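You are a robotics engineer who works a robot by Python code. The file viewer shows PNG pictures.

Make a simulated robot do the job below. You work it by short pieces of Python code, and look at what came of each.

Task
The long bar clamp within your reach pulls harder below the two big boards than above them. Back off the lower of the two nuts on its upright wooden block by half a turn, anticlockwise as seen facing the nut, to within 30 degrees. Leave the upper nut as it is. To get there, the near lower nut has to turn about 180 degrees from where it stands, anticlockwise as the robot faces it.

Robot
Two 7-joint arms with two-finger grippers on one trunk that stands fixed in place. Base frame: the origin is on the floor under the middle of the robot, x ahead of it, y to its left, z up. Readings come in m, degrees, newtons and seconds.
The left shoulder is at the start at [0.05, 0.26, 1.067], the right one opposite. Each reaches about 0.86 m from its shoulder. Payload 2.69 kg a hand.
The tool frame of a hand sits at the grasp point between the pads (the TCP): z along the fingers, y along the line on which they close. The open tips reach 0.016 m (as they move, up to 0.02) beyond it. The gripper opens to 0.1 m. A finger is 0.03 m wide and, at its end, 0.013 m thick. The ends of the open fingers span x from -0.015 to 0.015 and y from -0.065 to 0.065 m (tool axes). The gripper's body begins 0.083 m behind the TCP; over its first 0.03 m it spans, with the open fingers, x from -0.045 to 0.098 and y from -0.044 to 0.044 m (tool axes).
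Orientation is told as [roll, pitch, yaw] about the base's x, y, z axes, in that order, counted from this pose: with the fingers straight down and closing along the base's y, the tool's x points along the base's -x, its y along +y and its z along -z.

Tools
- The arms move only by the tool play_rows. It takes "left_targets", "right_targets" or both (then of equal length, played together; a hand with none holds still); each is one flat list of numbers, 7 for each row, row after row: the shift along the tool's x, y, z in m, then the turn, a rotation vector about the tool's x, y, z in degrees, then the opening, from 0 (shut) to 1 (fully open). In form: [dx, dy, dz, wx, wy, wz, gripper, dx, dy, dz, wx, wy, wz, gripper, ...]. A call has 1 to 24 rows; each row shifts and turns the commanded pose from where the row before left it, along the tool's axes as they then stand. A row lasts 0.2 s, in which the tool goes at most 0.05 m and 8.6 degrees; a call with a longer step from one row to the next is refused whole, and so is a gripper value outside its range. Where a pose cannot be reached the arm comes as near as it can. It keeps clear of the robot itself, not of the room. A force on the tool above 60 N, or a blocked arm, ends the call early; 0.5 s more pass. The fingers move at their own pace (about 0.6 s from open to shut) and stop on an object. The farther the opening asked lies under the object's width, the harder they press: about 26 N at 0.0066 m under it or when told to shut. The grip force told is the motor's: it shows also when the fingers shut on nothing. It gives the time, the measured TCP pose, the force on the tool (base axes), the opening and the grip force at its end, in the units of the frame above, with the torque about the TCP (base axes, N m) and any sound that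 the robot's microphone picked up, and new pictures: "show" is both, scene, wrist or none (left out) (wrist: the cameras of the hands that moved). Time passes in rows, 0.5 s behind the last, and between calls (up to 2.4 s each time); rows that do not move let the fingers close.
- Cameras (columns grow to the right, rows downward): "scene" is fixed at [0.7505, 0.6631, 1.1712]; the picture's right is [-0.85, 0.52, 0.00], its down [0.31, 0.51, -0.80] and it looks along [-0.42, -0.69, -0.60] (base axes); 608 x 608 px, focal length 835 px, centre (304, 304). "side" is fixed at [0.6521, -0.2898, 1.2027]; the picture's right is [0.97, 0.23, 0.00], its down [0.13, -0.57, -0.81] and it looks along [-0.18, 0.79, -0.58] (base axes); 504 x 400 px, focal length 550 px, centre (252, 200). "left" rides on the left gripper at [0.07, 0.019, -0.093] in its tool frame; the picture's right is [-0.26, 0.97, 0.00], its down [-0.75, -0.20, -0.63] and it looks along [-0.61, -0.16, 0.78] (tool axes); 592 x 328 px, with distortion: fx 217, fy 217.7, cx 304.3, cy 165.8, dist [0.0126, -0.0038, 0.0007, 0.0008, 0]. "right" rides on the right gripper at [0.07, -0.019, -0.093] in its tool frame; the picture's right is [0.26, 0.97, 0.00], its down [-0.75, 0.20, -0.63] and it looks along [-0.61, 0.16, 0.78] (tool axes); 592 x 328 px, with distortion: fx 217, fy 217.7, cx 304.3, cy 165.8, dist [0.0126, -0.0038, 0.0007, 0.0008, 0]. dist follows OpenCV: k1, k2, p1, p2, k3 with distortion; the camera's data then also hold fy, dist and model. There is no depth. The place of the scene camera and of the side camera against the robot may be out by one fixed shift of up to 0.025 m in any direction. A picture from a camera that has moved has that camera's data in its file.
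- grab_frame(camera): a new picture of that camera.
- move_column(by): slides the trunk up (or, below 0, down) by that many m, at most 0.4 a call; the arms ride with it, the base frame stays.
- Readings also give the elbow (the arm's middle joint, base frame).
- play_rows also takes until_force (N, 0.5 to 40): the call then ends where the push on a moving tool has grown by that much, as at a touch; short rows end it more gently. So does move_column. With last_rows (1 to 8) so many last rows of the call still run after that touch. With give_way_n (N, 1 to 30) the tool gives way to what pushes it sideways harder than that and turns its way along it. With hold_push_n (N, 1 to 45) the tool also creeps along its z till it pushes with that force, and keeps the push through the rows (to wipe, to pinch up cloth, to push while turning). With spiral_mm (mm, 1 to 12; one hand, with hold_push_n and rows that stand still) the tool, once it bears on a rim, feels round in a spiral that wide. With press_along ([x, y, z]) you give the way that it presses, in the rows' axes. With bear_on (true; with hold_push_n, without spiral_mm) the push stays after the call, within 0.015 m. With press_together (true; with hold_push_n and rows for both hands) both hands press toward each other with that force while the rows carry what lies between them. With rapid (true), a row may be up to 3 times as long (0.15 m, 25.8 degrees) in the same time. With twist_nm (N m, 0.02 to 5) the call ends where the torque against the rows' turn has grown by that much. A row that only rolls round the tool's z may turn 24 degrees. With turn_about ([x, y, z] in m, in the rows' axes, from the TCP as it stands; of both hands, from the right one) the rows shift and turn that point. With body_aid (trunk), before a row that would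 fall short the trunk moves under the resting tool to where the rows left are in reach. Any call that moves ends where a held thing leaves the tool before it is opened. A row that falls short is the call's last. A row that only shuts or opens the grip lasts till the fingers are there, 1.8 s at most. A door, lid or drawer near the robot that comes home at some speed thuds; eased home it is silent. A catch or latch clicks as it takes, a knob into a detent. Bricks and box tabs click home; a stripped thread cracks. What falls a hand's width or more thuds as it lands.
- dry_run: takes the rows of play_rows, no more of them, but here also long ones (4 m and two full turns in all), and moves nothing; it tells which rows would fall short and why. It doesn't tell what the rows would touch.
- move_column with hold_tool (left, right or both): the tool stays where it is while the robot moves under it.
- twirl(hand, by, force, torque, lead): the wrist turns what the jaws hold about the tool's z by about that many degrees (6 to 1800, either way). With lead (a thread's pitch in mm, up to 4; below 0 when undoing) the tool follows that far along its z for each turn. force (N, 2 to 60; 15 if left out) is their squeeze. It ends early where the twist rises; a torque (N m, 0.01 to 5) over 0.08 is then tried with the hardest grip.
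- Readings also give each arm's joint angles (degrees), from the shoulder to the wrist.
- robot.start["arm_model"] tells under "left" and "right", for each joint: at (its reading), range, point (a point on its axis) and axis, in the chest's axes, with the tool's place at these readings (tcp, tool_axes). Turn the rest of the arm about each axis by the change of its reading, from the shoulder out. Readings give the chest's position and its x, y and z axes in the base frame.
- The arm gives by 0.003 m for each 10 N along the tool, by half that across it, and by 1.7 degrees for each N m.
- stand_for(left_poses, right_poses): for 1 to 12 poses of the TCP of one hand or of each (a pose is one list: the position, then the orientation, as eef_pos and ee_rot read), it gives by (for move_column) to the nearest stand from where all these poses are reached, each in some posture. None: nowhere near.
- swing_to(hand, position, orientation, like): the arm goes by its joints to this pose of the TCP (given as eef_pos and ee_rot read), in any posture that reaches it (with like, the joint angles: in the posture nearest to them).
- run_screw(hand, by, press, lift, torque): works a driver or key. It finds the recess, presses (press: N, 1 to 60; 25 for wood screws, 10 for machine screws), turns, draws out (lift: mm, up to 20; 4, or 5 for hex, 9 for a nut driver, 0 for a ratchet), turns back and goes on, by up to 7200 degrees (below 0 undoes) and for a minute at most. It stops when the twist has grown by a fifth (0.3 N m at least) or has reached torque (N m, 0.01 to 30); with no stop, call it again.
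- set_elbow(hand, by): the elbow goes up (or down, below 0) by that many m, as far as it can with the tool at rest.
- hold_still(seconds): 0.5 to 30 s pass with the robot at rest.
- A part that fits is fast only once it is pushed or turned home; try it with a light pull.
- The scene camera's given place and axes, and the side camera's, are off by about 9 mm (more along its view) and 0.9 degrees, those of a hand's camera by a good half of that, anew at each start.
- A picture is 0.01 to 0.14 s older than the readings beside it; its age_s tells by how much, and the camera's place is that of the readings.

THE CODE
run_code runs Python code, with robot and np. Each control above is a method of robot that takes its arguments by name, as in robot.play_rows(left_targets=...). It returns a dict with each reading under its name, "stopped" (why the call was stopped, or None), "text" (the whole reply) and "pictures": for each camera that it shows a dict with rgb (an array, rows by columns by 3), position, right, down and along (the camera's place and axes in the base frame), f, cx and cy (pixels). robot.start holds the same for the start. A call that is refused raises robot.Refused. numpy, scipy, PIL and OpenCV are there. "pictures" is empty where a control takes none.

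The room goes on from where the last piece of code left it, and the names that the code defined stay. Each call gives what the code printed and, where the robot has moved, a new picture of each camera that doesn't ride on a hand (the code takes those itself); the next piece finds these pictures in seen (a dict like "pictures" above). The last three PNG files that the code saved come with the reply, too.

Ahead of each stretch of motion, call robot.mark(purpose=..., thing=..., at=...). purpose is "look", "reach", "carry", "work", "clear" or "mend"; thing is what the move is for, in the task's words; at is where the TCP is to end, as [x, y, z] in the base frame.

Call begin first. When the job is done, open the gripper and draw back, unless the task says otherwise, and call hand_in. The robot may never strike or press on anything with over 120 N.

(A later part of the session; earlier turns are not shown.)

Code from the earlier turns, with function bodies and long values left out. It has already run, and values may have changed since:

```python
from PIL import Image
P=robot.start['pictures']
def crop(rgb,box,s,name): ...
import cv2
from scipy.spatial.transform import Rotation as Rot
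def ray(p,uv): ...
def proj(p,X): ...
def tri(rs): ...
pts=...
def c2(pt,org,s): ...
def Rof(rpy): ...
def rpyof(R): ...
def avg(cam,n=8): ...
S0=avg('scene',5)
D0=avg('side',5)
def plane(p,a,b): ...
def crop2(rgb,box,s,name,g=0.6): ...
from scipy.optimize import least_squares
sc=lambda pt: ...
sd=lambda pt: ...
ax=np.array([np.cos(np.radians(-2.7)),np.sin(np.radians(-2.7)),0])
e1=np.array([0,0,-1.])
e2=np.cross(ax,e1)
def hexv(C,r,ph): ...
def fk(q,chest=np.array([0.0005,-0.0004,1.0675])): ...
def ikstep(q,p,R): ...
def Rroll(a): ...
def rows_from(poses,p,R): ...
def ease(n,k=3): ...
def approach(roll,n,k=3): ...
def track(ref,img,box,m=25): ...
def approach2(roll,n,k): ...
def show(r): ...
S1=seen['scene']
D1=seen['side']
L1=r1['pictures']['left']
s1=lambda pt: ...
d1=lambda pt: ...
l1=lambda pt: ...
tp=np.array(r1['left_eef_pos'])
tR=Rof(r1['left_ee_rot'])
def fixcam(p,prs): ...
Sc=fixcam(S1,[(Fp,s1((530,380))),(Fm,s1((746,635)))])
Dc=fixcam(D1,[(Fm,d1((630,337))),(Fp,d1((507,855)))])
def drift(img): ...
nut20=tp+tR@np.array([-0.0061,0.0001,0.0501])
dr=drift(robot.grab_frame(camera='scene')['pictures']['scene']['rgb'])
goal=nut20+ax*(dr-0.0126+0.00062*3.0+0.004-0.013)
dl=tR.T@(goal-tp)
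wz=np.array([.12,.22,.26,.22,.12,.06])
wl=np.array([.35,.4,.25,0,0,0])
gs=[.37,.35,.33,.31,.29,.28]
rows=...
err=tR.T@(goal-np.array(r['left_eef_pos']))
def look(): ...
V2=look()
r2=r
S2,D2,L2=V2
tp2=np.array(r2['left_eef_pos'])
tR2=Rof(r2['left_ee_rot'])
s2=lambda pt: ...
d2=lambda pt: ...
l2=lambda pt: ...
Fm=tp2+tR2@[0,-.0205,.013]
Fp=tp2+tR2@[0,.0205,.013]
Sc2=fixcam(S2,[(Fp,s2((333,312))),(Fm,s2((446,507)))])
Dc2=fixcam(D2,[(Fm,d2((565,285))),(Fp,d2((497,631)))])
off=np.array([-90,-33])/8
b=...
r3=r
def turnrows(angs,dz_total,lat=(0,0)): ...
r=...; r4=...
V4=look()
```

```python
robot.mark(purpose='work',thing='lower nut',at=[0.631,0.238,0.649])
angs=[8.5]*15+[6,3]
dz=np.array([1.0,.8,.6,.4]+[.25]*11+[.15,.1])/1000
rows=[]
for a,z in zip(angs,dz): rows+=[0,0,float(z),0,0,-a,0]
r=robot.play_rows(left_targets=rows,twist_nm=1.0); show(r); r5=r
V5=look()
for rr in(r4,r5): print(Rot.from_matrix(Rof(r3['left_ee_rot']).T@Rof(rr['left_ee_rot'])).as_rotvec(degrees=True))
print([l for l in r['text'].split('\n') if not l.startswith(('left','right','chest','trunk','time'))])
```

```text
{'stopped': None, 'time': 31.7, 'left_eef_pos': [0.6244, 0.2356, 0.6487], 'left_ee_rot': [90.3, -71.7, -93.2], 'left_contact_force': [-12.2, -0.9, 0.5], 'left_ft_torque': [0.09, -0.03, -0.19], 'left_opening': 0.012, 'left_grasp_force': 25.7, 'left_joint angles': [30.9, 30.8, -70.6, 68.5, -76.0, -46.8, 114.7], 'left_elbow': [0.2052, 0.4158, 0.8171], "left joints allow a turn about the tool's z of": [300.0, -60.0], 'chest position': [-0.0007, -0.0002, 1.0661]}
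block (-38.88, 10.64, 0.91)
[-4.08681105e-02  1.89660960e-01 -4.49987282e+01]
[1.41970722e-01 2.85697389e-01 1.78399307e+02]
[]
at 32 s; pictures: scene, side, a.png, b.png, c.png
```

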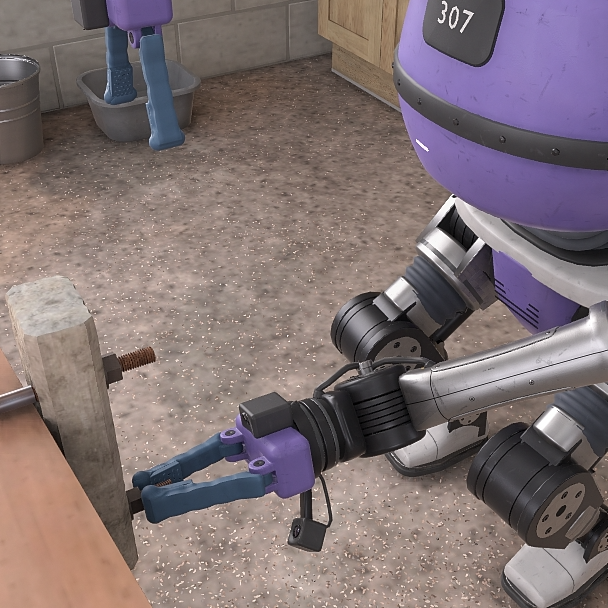

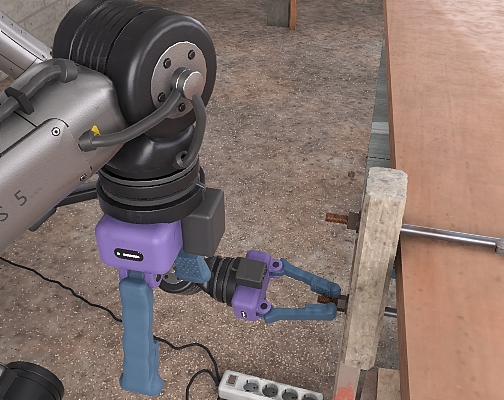

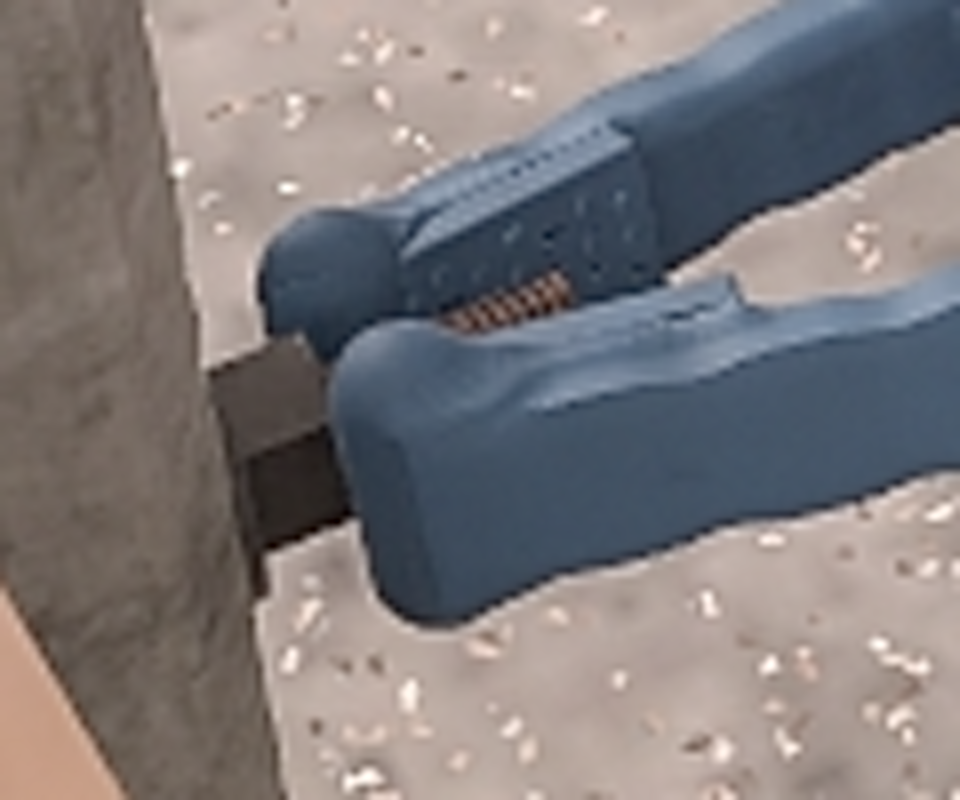

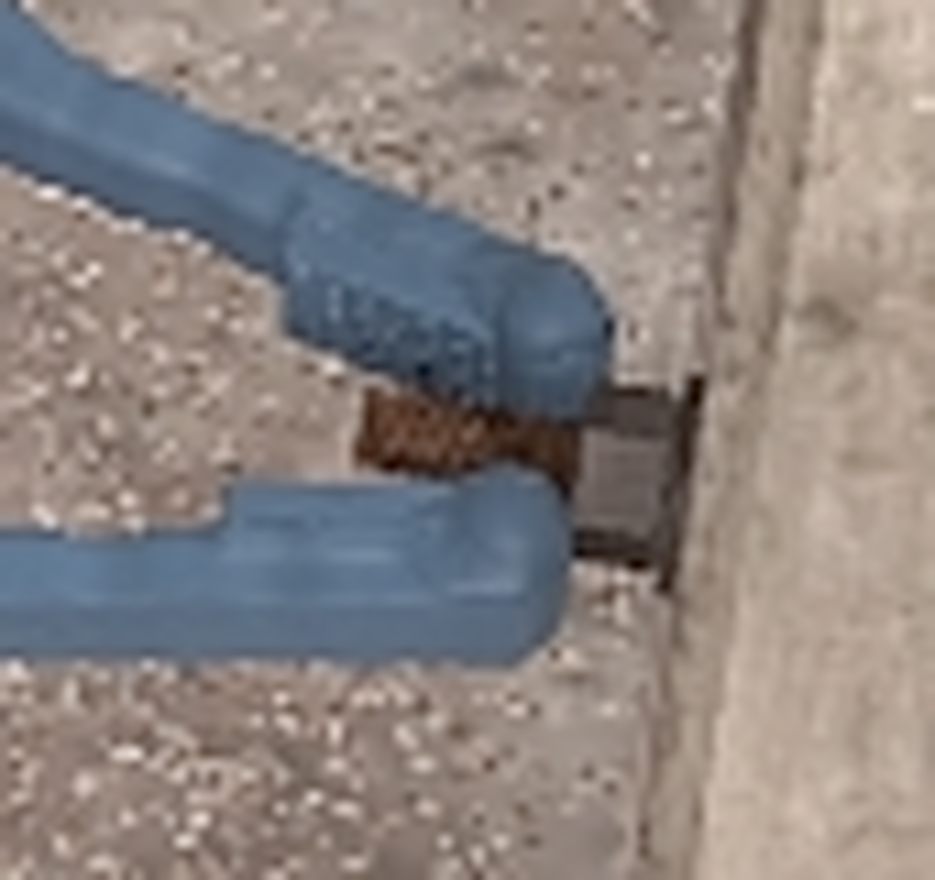

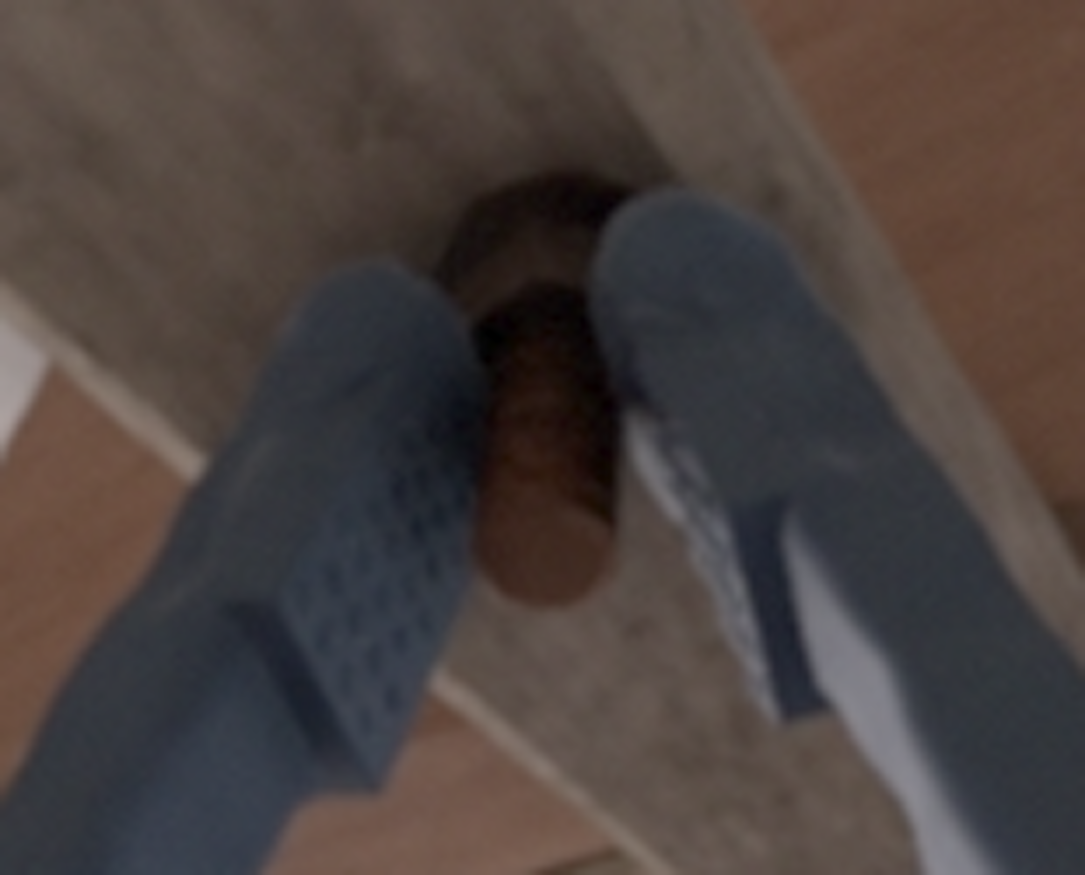

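```python
S13=a['pictures']['scene'] if isinstance(a,dict) else None
FS=[robot.grab_frame(camera='scene')['pictures']['scene'] for _ in range(6)]
FD=[robot.grab_frame(camera='side')['pictures']['side'] for _ in range(6)]
for f in FS: print(track(P['scene']['rgb'],f['rgb'],(58,280,120,380),55))
for f in FD: print(track(P['side']['rgb'],f['rgb'],(346,170,376,240),40))
S6=np.mean([f['rgb'] for f in FS],0); D6=np.mean([f['rgb'] for f in FD],0)
A=crop2(P['scene']['rgb'],(150,462,212,512),10,'t.png');B=crop2(S1['rgb'],(135,467,197,517),10,'t.png');Cc=crop2(S6,(118,473,180,523),10,'t.png');Dd=crop2(V4[0]['rgb'],(126,470,188,520),10,'t.png')
Image.fromarray(np.vstack([np.hstack([A,B]),np.hstack([Cc,Dd])])).save('a.png')
A=crop2(P['side']['rgb'],(292,280,336,314),14,'t.png');B=crop2(D1['rgb'],(301,282,345,316),14,'t.png');Cc=crop2(D6,(311,285,355,319),14,'t.png');Dd=crop2(D2['rgb'],(303,282,347,316),14,'t.png')
Image.fromarray(np.vstack([np.hstack([A,B]),np.hstack([Cc,Dd])])).save('b.png')
import os; os.remove('t.png')
```

```text
(-38.88, 10.64, 0.91)
(-38.88, 10.64, 0.91)
(-38.88, 10.64, 0.91)
(-38.89, 10.64, 0.91)
(-38.88, 10.64, 0.91)
(-38.87, 10.64, 0.91)
(23.16, 4.26, 0.73)
(23.16, 4.26, 0.73)
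(23.16, 4.26, 0.73)
(23.16, 4.26, 0.73)
(23.16, 4.26, 0.73)
(23.16, 4.26, 0.73)
at 32 s; pictures: a.png, b.png
```

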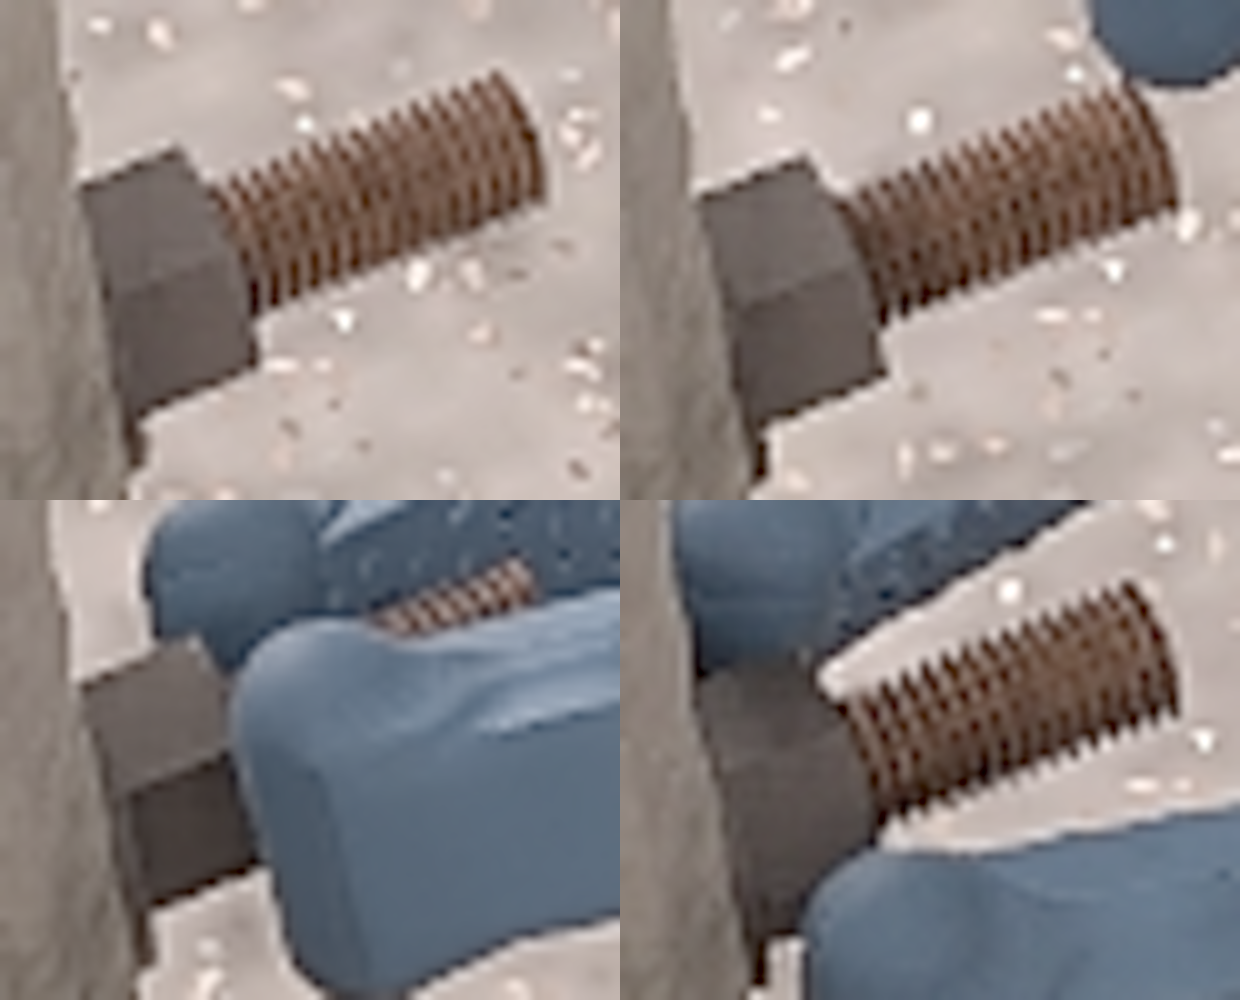

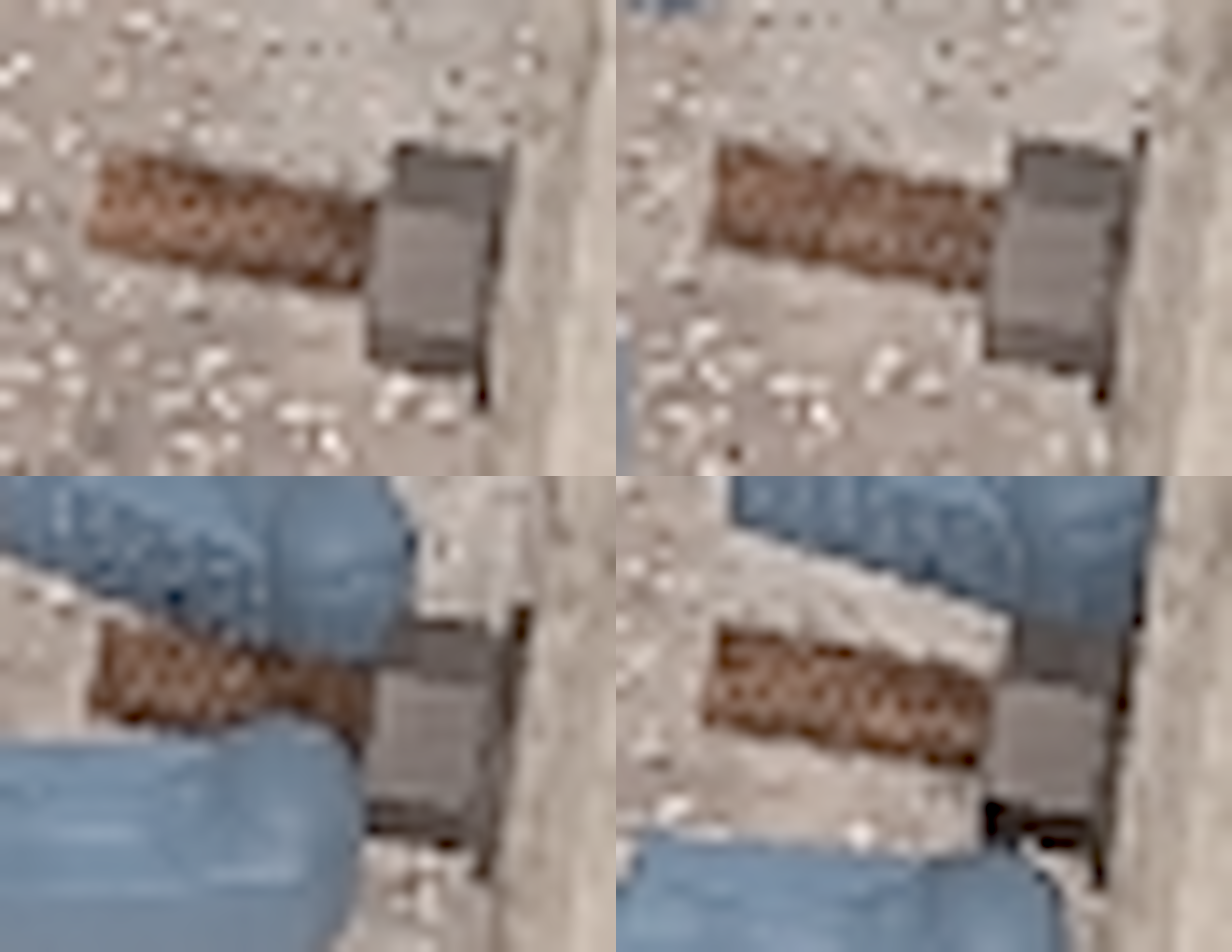

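```python
from scipy.ndimage import map_coordinates, gaussian_filter
import PIL.ImageDraw as ID
tip0=np.array([0.5901,0.2377,0.6473])
def plot(curves,name,xl,yl,step=1):
    W,H=1300,800; im=Image.new('RGB',(W,H),'white'); d=ID.Draw(im)
    fx=lambda x:(x-xl[0])/(xl[1]-xl[0])*W; fy=lambda y:H-(y-yl[0])/(yl[1]-yl[0])*H
    for x in np.arange(xl[0],xl[1],step): d.line([(fx(x),0),(fx(x),H)],fill=(225,225,225)); d.text((fx(x)+2,H-12),'%g'%x,fill='black')
    cols=['red','green','blue','orange','black','magenta','cyan']
    for i,(lab,x,y) in enumerate(curves): d.line(list(zip(fx(x),fy(y))),fill=cols[i],width=2); d.text((10,10+14*i),lab,fill=cols[i])
    im.save(name)
def prof(cam,img,tip,lat,rad,ss,ch):
    v=cam['position']-tip; v-=ax*(v@ax); v/=np.linalg.norm(v); w=np.cross(ax,v)
    g=np.asarray(img,float)@np.array(ch); out=[]
    for l in lat:
        uv=np.array([proj(cam,tip+ax*s/1000+w*l/1000+v*rad/1000) for s in ss])
        out.append(map_coordinates(g,[uv[:,1],uv[:,0]],order=3))
    return np.mean(out,0)
tipN,e=tri([ray(Sc,c2((542,622-500),(118,473),10)),ray(Dc,c2((97,668-476),(311,285),14))]); print(tipN,e,tipN-tip0)
ss=np.arange(-5,48,.1)
fr_=[('t0',P['side']['rgb'],tip0),('t13',b['pictures']['side']['rgb'] if isinstance(b,dict) else D0['rgb'],tip0+ax*0.0022),('t20',D1['rgb'],tip0+ax*0.0126),('t24',D2['rgb'],tip0+ax*0.0151),('now',D6,tipN)]
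plot([(n,ss,prof(Dc,im,t,np.linspace(-3.5,3.5,8),7,ss,[.3,.5,.2])) for n,im,t in fr_],'a.png',(-5,48),(20,200))
plot([(n,ss,prof(Dc,im,t,np.linspace(-3.5,3.5,8),7,ss,[1,0,-1])) for n,im,t in fr_],'b.png',(-5,48),(-10,90))
print(np.std(np.array([f['rgb'] for f in FS],float),0).mean(),np.std(np.array([f['rgb'] for f in FD],float),0).mean())
def st(img,box,s,lo,hi):
    a=np.asarray(img,float)[box[1]:box[3],box[0]:box[2]]; a=cv2.resize(a,None,fx=s,fy=s,interpolation=cv2.INTER_NEAREST)
    return (np.clip((a-lo)/(hi-lo),0,1)*255).astype('uint8')
Image.fromarray(np.hstack([st(P['scene']['rgb'],(153,472,183,512),14,10,140),st(S1['rgb'],(138,477,168,517),14,10,140),st(S6,(121,482,151,522),14,10,140)])).save('c.png')
```

```text
[0.61592453 0.2349693  0.64801516] [0.0006, 0.0006] [ 0.02582453 -0.0027307   0.00071516]
0.6626143923795915 0.6624766798269196
at 32 s; pictures: a.png, b.png, c.png
```

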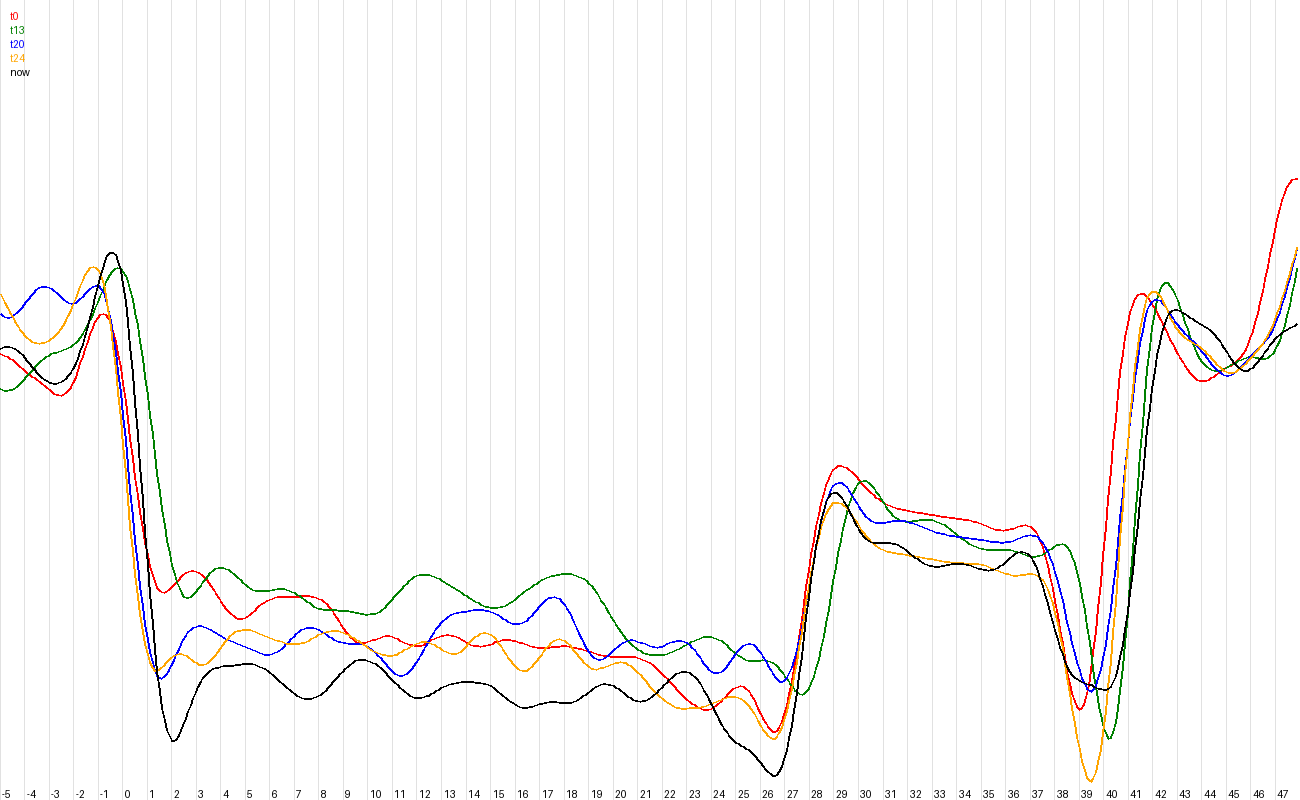

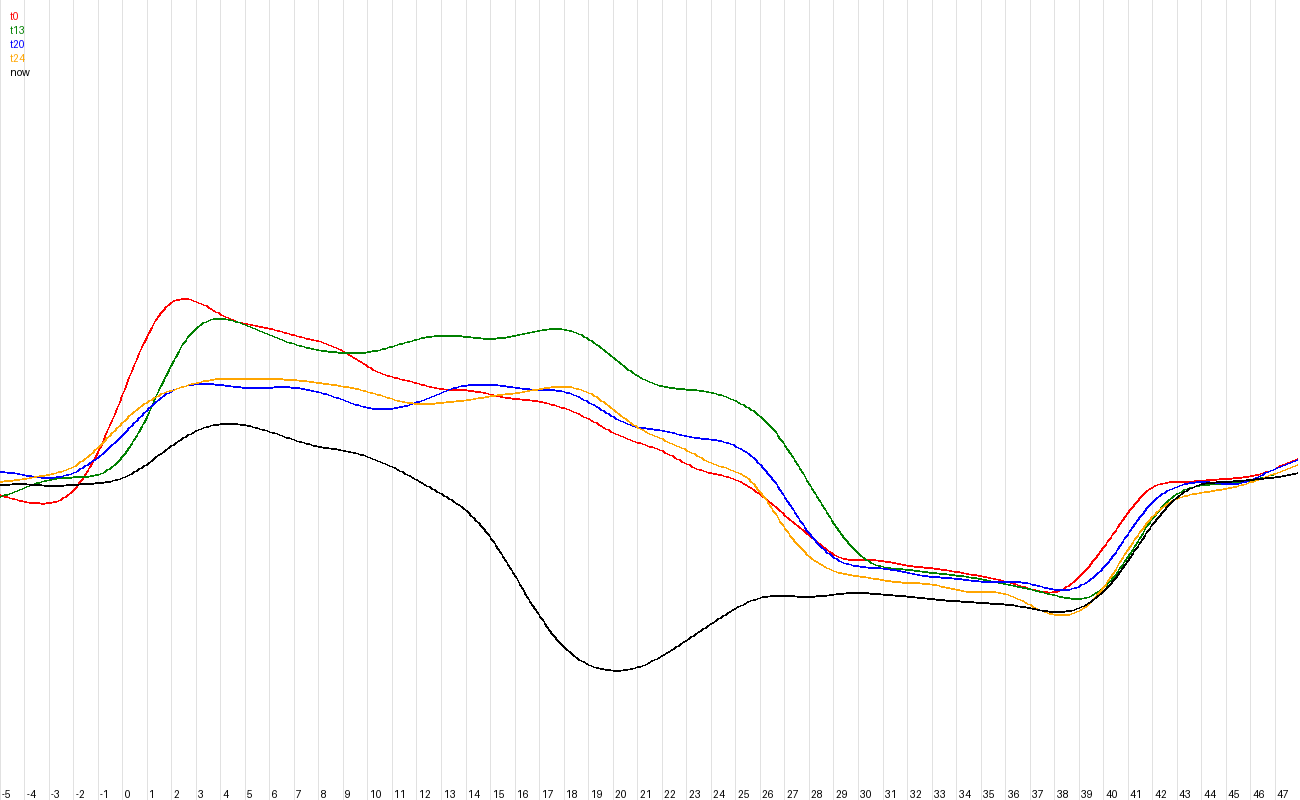

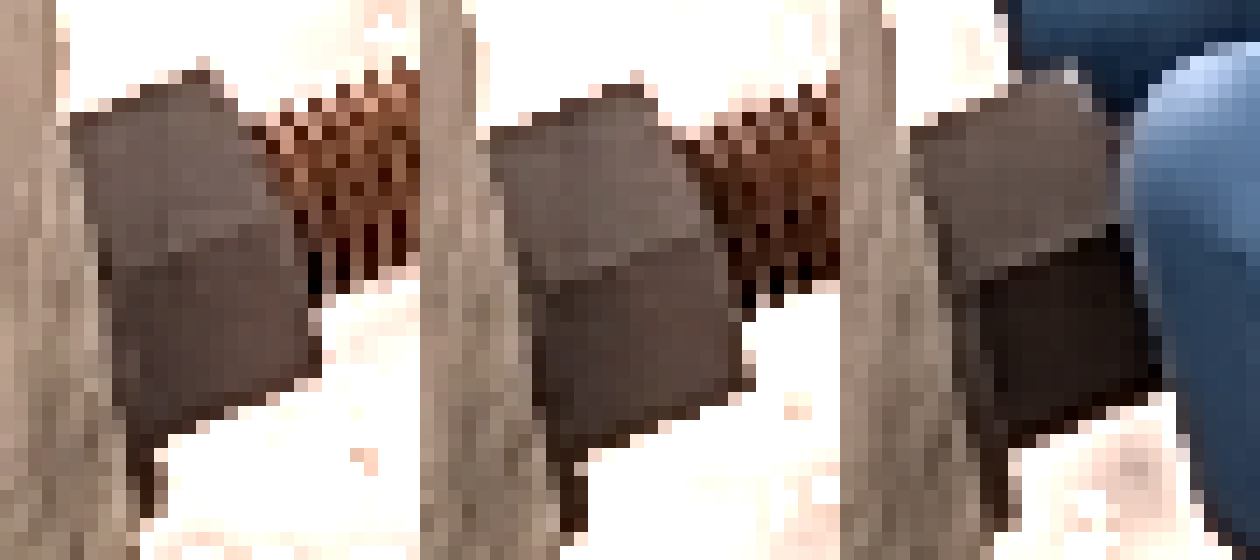

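```python
robot.mark(purpose='clear',thing='lower nut',at=[0.589,0.238,0.649])
rows=[]
for z,g in zip([-.004,-.004,-.007,-.011,-.010,-.006],[.25,.33,.38,.38,.38,.38]): rows+=[0,0,z,0,0,0,g]
r=robot.play_rows(left_targets=rows); show(r); r7=r
FS7=[robot.grab_frame(camera='scene')['pictures']['scene'] for _ in range(4)]
FD7=[robot.grab_frame(camera='side')['pictures']['side'] for _ in range(4)]
V7=look()
for f in FS7: print(track(P['scene']['rgb'],f['rgb'],(58,280,120,380),55))
```

```text
{'stopped': None, 'time': 33.4, 'left_eef_pos': [0.5899, 0.2398, 0.648], 'left_ee_rot': [90.2, -71.6, -92.7], 'left_contact_force': [-0.2, 0.3, -0.1], 'left_ft_torque': [0.01, -0.05, 0.03], 'left_opening': 0.0385, 'left_grasp_force': 0.1, 'left_joint angles': [26.6, 34.6, -69.9, 76.4, -75.2, -49.8, 111.2], 'left_elbow': [0.1837, 0.4345, 0.8146], "left joints allow a turn about the tool's z of": [310.0, -60.0], 'chest position': [0.0004, -0.0001, 1.0665]}
block (-38.91, 10.63, 0.91)
(-38.91, 10.64, 0.91)
(-38.91, 10.63, 0.91)
(-38.91, 10.64, 0.91)
(-38.91, 10.63, 0.91)
at 33 s; pictures: scene, side, a.png, b.png, c.png
```

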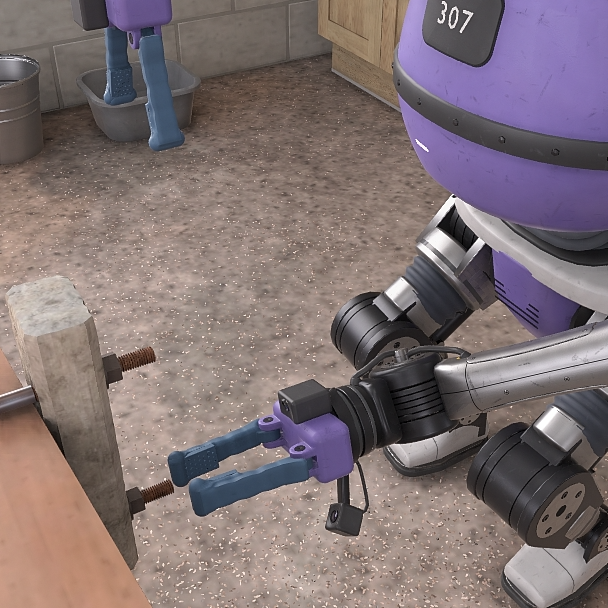

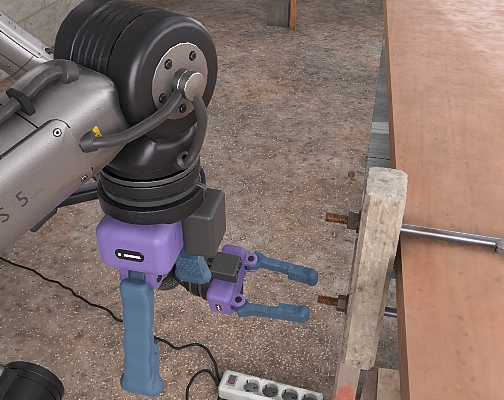

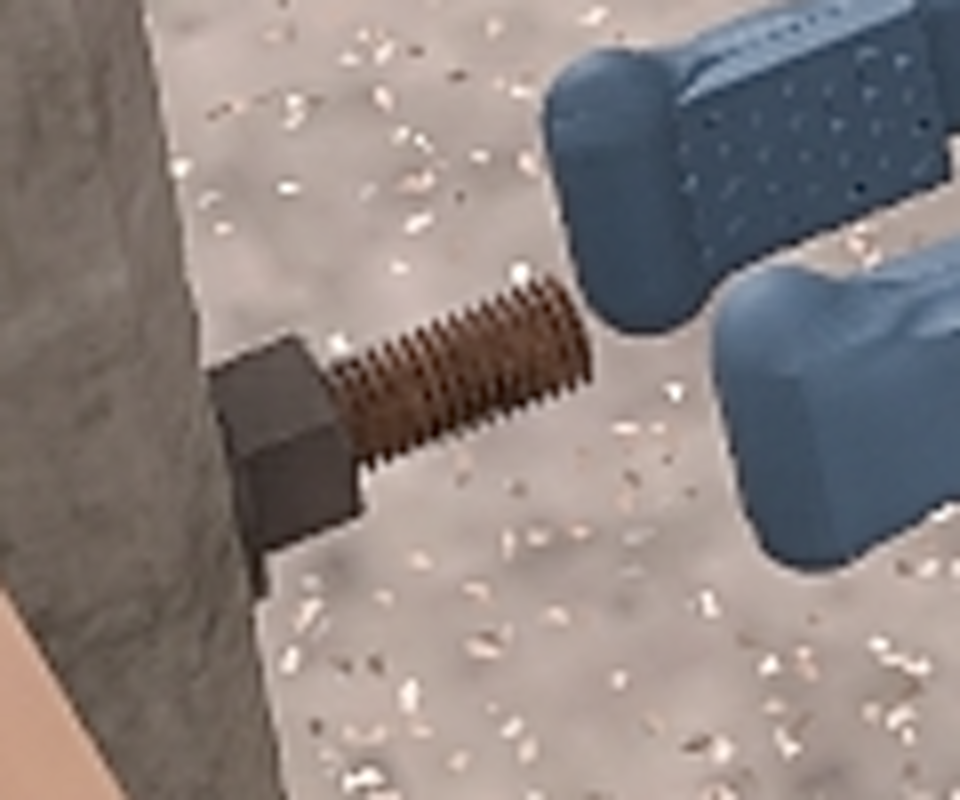

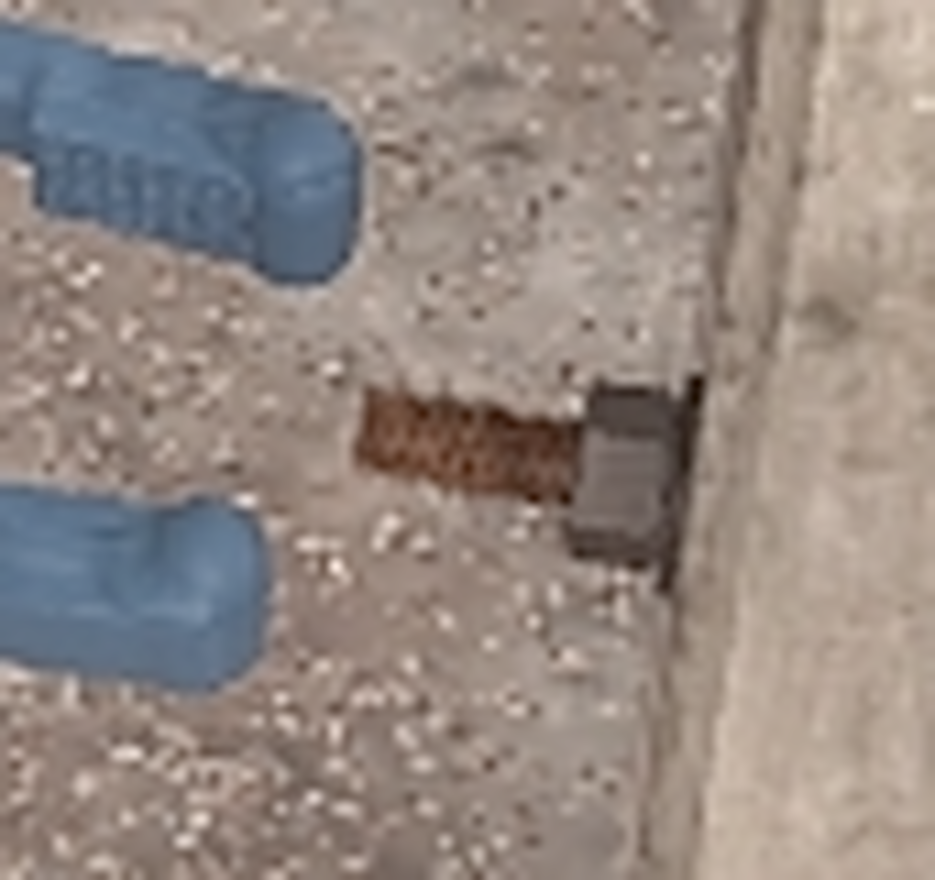

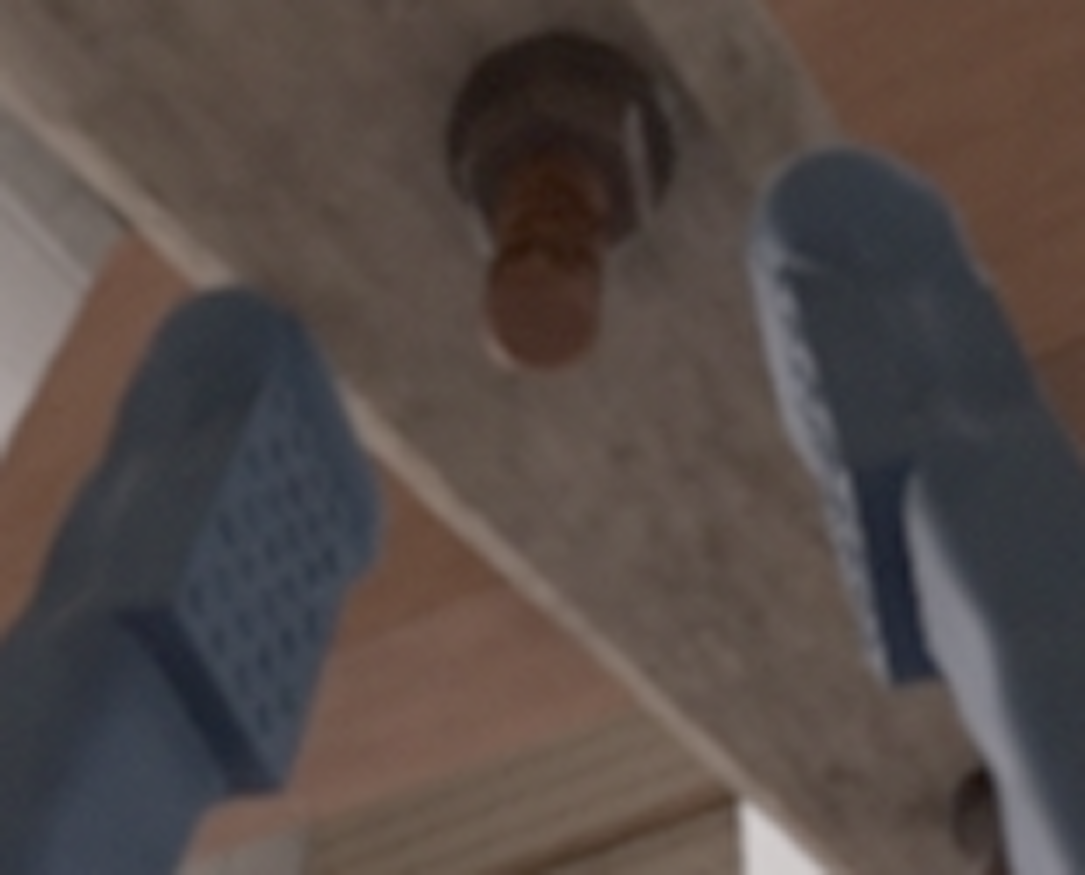

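```python
from scipy.spatial import ConvexHull
S7=np.mean([robot.grab_frame(camera='scene')['pictures']['scene']['rgb'] for _ in range(6)]+[f['rgb'] for f in FS7],0)
D7=np.mean([robot.grab_frame(camera='side')['pictures']['side']['rgb'] for _ in range(6)]+[f['rgb'] for f in FD7],0)
def pj(p,X):
    d=np.atleast_2d(X)-p['position']; z=d@p['along']
    return np.c_[p['cx']+p['f']*(d@p['right'])/z,p['cy']+p['f']*(d@p['down'])/z]
SS=4
def cover(V,U,W):
    eq=ConvexHull(V,qhull_options='QJ').equations
    d=(U[...,None]*eq[:,0]+W[...,None]*eq[:,1]+eq[:,2]).max(-1)
    return np.clip(.5-d*SS,0,1)
def circ(C,r,n=20):
    t=np.linspace(0,2*np.pi,n,endpoint=False); return C+r*(np.cos(t)[:,None]*e1+np.sin(t)[:,None]*e2)
def fitnut(cam,img,tip,ph0=20,gam=1.0,rn=10.4,rs=5.4,sn0=27.5,free_r=False,bad=None):
    v=cam['position']-tip; v-=ax*(v@ax); v/=np.linalg.norm(v); w=np.cross(ax,v)
    reg=pj(cam,[tip+ax*s/1000+w*l/1000 for s in(-5,33.5) for l in(-14,14)])
    x0,y0=np.floor(reg.min(0)).astype(int)-4; x1,y1=np.ceil(reg.max(0)).astype(int)+4
    U,W=np.meshgrid(x0-.5+(np.arange((x1-x0)*SS)+.5)/SS,y0-.5+(np.arange((y1-y0)*SS)+.5)/SS)
    ds=lambda m:m.reshape(y1-y0,SS,x1-x0,SS).mean((1,3))
    ra=pj(cam,[tip+ax*s/1000+w*l/1000 for s in(-4,26) for l in(-9,9)]); rb=pj(cam,[tip+ax*s/1000+w*l/1000 for s in(21,33.0) for l in(-14,14)])
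    M=(ds(cover(ra,U,W))+ds(cover(rb,U,W)))>.5
    rgb=np.asarray(img,float)[y0:y1,x0:x1]
    blue=cv2.dilate((rgb[...,2]-rgb[...,0]>6).astype('uint8'),np.ones((3,3),'uint8'))>0; M&=~blue
    Y=(rgb@[.299,.587,.114]/255)**gam*255
    a2=pj(cam,[tip,tip+ax*.027]); dv=(a2[1]-a2[0]); Ln=np.linalg.norm(dv); dv/=Ln
    sa=((U-a2[0,0])*dv[0]+(W-a2[0,1])*dv[1])/Ln; la=(-(U-a2[0,0])*dv[1]+(W-a2[0,1])*dv[0])/Ln*4
    def model(x):
        st_,sn,l1_,l2_,ph,sg,k,rn_,rs_=x
        Ct=tip+ax*st_/1000+w*l1_/1000; Cn=tip+ax*sn/1000+w*l2_/1000
        stud=cover(pj(cam,np.r_[circ(Ct,rs_/1000),circ(Cn+ax*.004,rs_/1000)]),U,W)
        H=np.array(hexv(Cn,rn_/1000,ph)); H2=H+ax*.014
        nut=cover(pj(cam,np.r_[H,H2]),U,W); faces=[]
        for i in range(6):
            j=(i+1)%6; mid=(H[i]+H[j])/2
            if (mid-Cn)@(cam['position']-mid)>0: faces.append(cover(pj(cam,[H[i],H[j],H2[i],H2[j]]),U,W)+1e-9)
        tot=np.sum(faces,0); faces=[f/tot*nut for f in faces]
        stud=stud*(1-nut); bg=1-stud-nut
        B=[bg,bg*sa,bg*la,bg*sa*la,stud,stud*sa,stud*sa**2,stud*la,stud*la**2,stud*sa*la]+faces
        A=[]
        for m in B:
            m=ds(cv2.GaussianBlur(m,(0,0),max(abs(sg),.05)*SS)); A.append(m+k*(m-cv2.GaussianBlur(m,(0,0),1.0)))
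        A=np.stack(A,-1); c=np.linalg.lstsq(A[M],Y[M],rcond=1e-4)[0]
        return A@c
    def f(x): return np.r_[(model(x)-Y)[M],(x[7]-rn)*(1 if free_r else 300),(x[5]-.3)*60,(x[6]-.6)*10]
    r=least_squares(f,[0.1,sn0,0.1,0.1,ph0,.3,.6,rn,rs],diff_step=None,x_scale=[1,1,1,1,10,.3,.5,1,1],loss='soft_l1',f_scale=8,max_nfev=40,jac=lambda x:np.stack([(f(x+h)-f(x-h))/(2*h.sum()) for h in np.diag([.05,.05,.05,.05,.5,.02,.03,.05,.05])],1))
    return r.x,Y,model(r.x),M
up=np.array([-0.0006,0.0024,0.1385])
framesS=[('t0',P['scene']['rgb'],tip0,20),('t3',S0['rgb'],tip0+ax*.0022,20),('t20',S1['rgb'],tip0+ax*.0126,20),('t28',V4[0]['rgb'],tip0+ax*.0203,-23),('now',S7,tipN,20)]
import time; t_=time.time(); vis=[]
for n,im,t,ph in framesS:
    x,Y,m,M=fitnut(Sc,im,t,ph); print('scene low',n,'len %.3f'%(x[1]-x[0]),x.round(2)); vis.append(cv2.resize(np.vstack([Y,m*M,128+(Y-m)*M*2]).clip(0,255).astype('uint8'),(280,720),interpolation=cv2.INTER_NEAREST))
Image.fromarray(np.hstack(vis)).save('a.png'); print(time.time()-t_)
```

```text
scene low t0 len 26.459 [ 0.24 26.7  -0.18 -0.09 16.31  0.24  0.36 10.5   5.52]
scene low t3 len 26.544 [ 0.71 27.26 -0.2  -0.17 18.08  0.25  0.34 10.59  5.55]
scene low t20 len 26.570 [-0.26 26.31 -0.3  -0.28 18.08  0.25  0.6  10.62  5.47]
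scene low t28 len 26.320 [-5.700e-01  2.575e+01 -1.100e-01 -2.000e-02 -1.177e+01  4.200e-01
  5.000e-01  1.063e+01  5.350e+00]
scene low now len 25.799 [-0.1  25.7  -0.42 -0.35 16.71  0.22  0.51 10.67  5.36]
35.56363844871521
at 33 s; pictures: a.png
```

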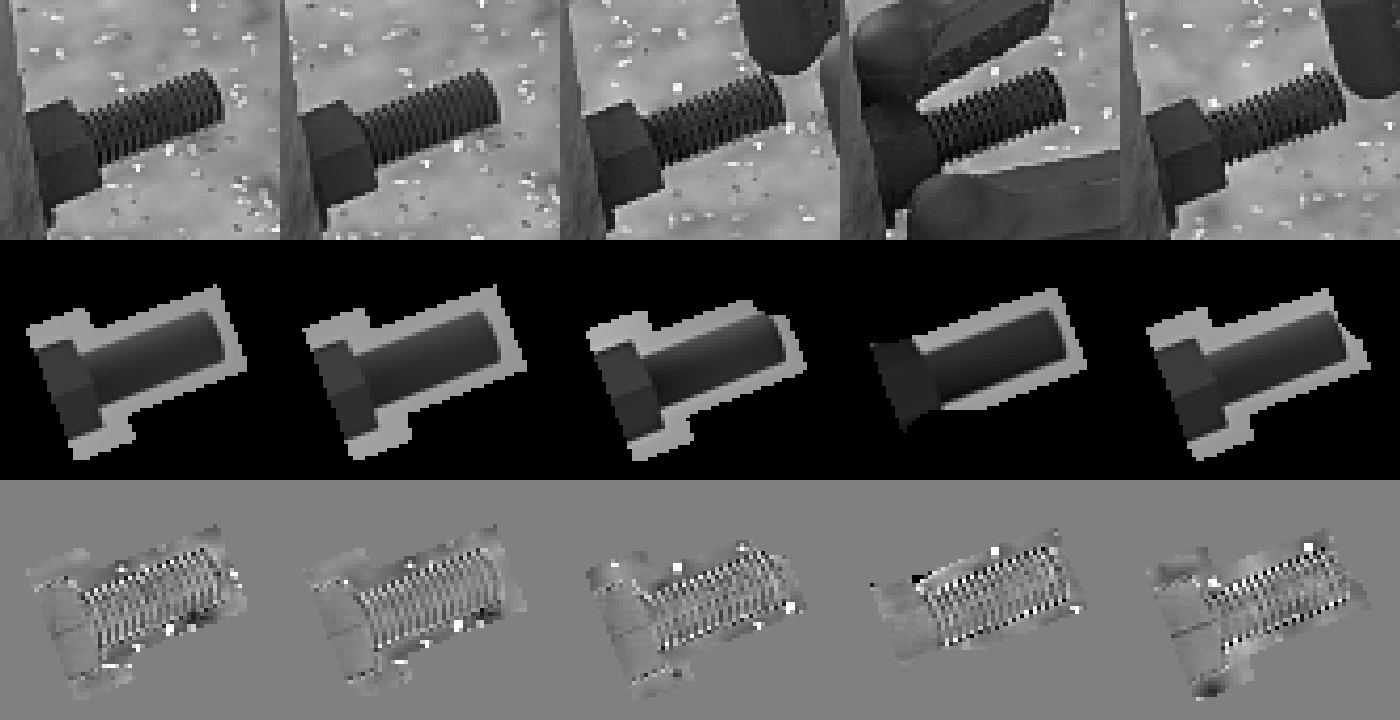

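```python
def thread(cam,img,tip,l0,lo,hi,s_lo=3,s_hi=23,pitches=np.arange(1.4,2.2,.002),sil=False):
    v=cam['position']-tip; v-=ax*(v@ax); Dn=np.linalg.norm(v); v/=Dn; w=np.cross(ax,v)
    c=pj(cam,[tip+ax*.013])[0].astype(int)
    U,W=np.meshgrid(np.arange(c[0]-30,c[0]+30),np.arange(c[1]-25,c[1]+25))
    d=((U-cam['cx'])/cam['f'])[...,None]*cam['right']+((W-cam['cy'])/cam['f'])[...,None]*cam['down']+cam['along']
    o=cam['position']-tip; t=-(o@v)/(d@v); X=o+t[...,None]*d; l=X@w*1000-l0
    h=0 if sil else np.sqrt(np.clip(5.6**2-l**2,0,None))/1000
    t=(h-o@v)/(d@v); X=o+t[...,None]*d; s=X@ax*1000
    M=(l>lo)&(l<hi)&(s>s_lo)&(s<s_hi); Y=(np.asarray(img,float)[W,U]@[.299,.587,.114])[M]; s=s[M]; l=l[M]; lc=l-(lo+hi)/2
    out=[]
    for p in pitches:
        th=2*np.pi*(s-13)/p
        A=np.c_[np.cos(th),np.sin(th),np.ones_like(s),s,lc,lc**2,lc**3,s*lc]
        cf,res=np.linalg.lstsq(A,Y,rcond=None)[:2]; out.append((res[0],p,np.hypot(*cf[:2]),np.arctan2(-cf[1],-cf[0])/2/np.pi*p))
    return np.round(min(out)[1:],3)
for (n,im,t,ph),l0 in zip(framesS,[-.15,-.2,-.3,-.1,-.4]):
    print(n,[list(map(float,thread(Sc,im,t,l0,a_,b_,sil=sl))) for a_,b_,sl in[(-6.4,-5,True),(5,6.4,True),(-4,-1.5,False),(-1.5,1.5,False),(1.5,4,False)]])
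framesD=[('t0',P['side']['rgb'],tip0,18),('t3',D0['rgb'],tip0+ax*.003,18),('t20',D1['rgb'],tip0+ax*.0126,18),('t24',D2['rgb'],tip0+ax*.0151,18),('now',D7,tipN,18)]
vis=[]
for n,im,t,ph in framesD:
    x,Y,m,M=fitnut(Dc,im,t,ph); print('side low',n,'len %.3f'%(x[1]-x[0]),x.round(2)); vis.append(cv2.resize(np.vstack([Y,m*M,128+(Y-m)*M*2]).clip(0,255).astype('uint8'),(280,720),interpolation=cv2.INTER_NEAREST))
Image.fromarray(np.hstack(vis)).save('a.png')
```

```text
t0 [[1.72, 21.441, -0.251], [1.728, 46.915, -0.22], [1.724, 16.302, 0.245], [1.724, 13.104, 0.124], [1.732, 14.182, 0.173]]
t3 [[1.764, 9.821, 0.177], [1.726, 36.171, 0.176], [1.73, 12.666, 0.661], [1.732, 9.649, 0.639], [1.73, 15.117, 0.598]]
t20 [[1.738, 22.432, -0.773], [1.714, 35.533, -0.778], [1.73, 15.191, -0.258], [1.732, 10.044, -0.394], [1.73, 17.27, -0.388]]
t28 [[1.758, 41.972, 0.6], [1.698, 45.368, 0.723], [1.72, 11.212, -0.506], [1.718, 10.947, -0.57], [1.742, 21.276, -0.635]]
now [[1.758, 40.353, -0.572], [1.686, 50.219, -0.397], [1.732, 9.588, -0.052], [1.754, 6.362, -0.126], [1.734, 18.349, -0.115]]
side low t0 len 27.693 [ 0.2  27.89 -0.25 -0.66 19.89  0.32  0.68 10.95  5.33]
side low t3 len 27.683 [ 0.35 28.03 -0.2  -0.66 20.57  0.23  0.34 11.08  5.32]
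side low t20 len 27.805 [-0.03 27.77 -0.57 -0.9  20.51  0.31  0.92 10.84  5.39]
side low t24 len 27.565 [-0.08 27.49 -0.62 -0.8  20.48  0.3   0.52 10.45  5.3 ]
side low now len 26.684 [ 0.63 27.32  0.32 -0.05 20.94  0.32  0.91 10.83  5.42]
at 33 s; pictures: a.png
```

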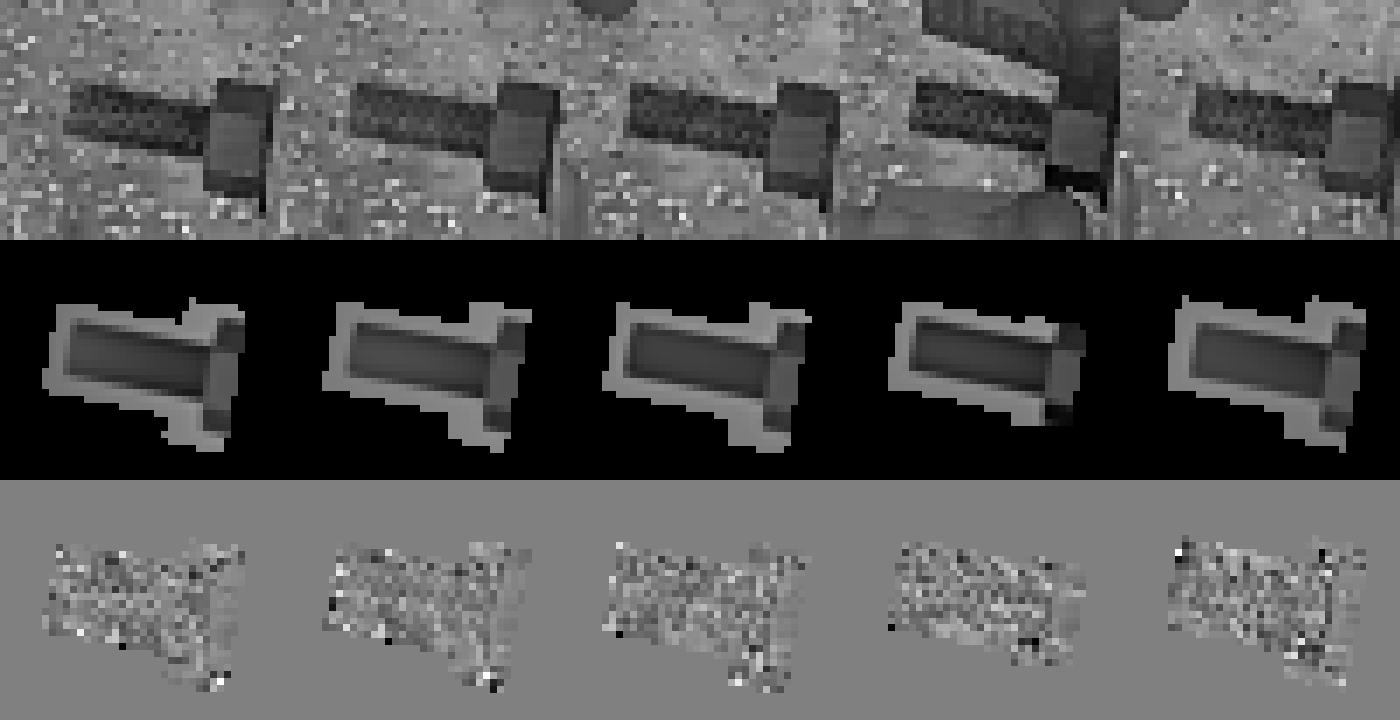

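```python
uN,e=tri([ray(Sc,(153.6,353.8)),ray(Dc,(325.2,216.8))]); u0,e0=tri([ray(Sc,np.array(pts['utip'][0])-.5),ray(Dc,np.array(pts['utip'][1])-.5)]); print(u0,uN,uN-u0)
for cam,cn,ims in[(Sc,'scene',[(P['scene']['rgb'],u0),(S1['rgb'],u0+ax*.0126),(S7,uN)]),(Dc,'side',[(P['side']['rgb'],u0),(D1['rgb'],u0+ax*.0126),(D7,uN)])]:
    for im,t in ims:
        x=fitnut(cam,im,t,30,sn0=26.5)[0]; print(cn,'upper len %.2f phase %.1f'%(x[1]-x[0],x[4]),x.round(2))
for cam,cn,frs in[(Sc,'scene',[framesS[i] for i in(0,2,4)]),(Dc,'side',[framesD[i] for i in(0,2,4)])]:
    print(cn,'linear-light fit',[round(float(np.diff(fitnut(cam,im,t,ph,gam=1.8)[0][:2])[0]),2) for n,im,t,ph in frs])
A=crop2(P['scene']['rgb'],(133,330,197,380),10,'t.png');B=crop2(S7,(98,340,162,390),10,'t.png')
Cc=crop2(P['scene']['rgb'],(148,462,212,512),10,'t.png');Dd=crop2(S7,(116,472,180,522),10,'t.png'); os.remove('t.png')
Image.fromarray(np.vstack([np.hstack([A,B]),np.hstack([Cc,Dd])])).save('a.png')
```

```text
[0.59045811 0.23966186 0.7859664 ] [0.6160127  0.23705771 0.78549215] [ 0.02555459 -0.00260415 -0.00047425]
scene upper len 25.37 phase 60.0 [ 9.700e-01  2.635e+01  6.000e-02 -5.000e-02  6.004e+01  1.500e-01
  4.700e-01  1.074e+01  5.590e+00]
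scene upper len 25.50 phase 59.9 [ 0.23 25.72 -0.21 -0.2  59.94  0.23  0.59 10.75  5.49]
scene upper len 25.56 phase -0.7 [ 0.55 26.11  0.61  0.54 -0.69  0.25  0.64 10.78  5.48]
side upper len 26.64 phase 18.7 [-0.39 26.25 -0.25 -0.38 18.69  0.16  0.27 10.4   5.3 ]
side upper len 26.98 phase 33.0 [-0.53 26.44 -0.59 -0.61 33.01  0.29  0.75 10.4   5.25]
side upper len 26.73 phase 29.6 [ 0.61 27.34 -0.51 -0.98 29.59  0.37  2.75 10.4   5.22]
scene linear-light fit [26.46, 26.53, 25.73]
side linear-light fit [27.74, 27.84, 26.55]
at 33 s; pictures: a.png
```

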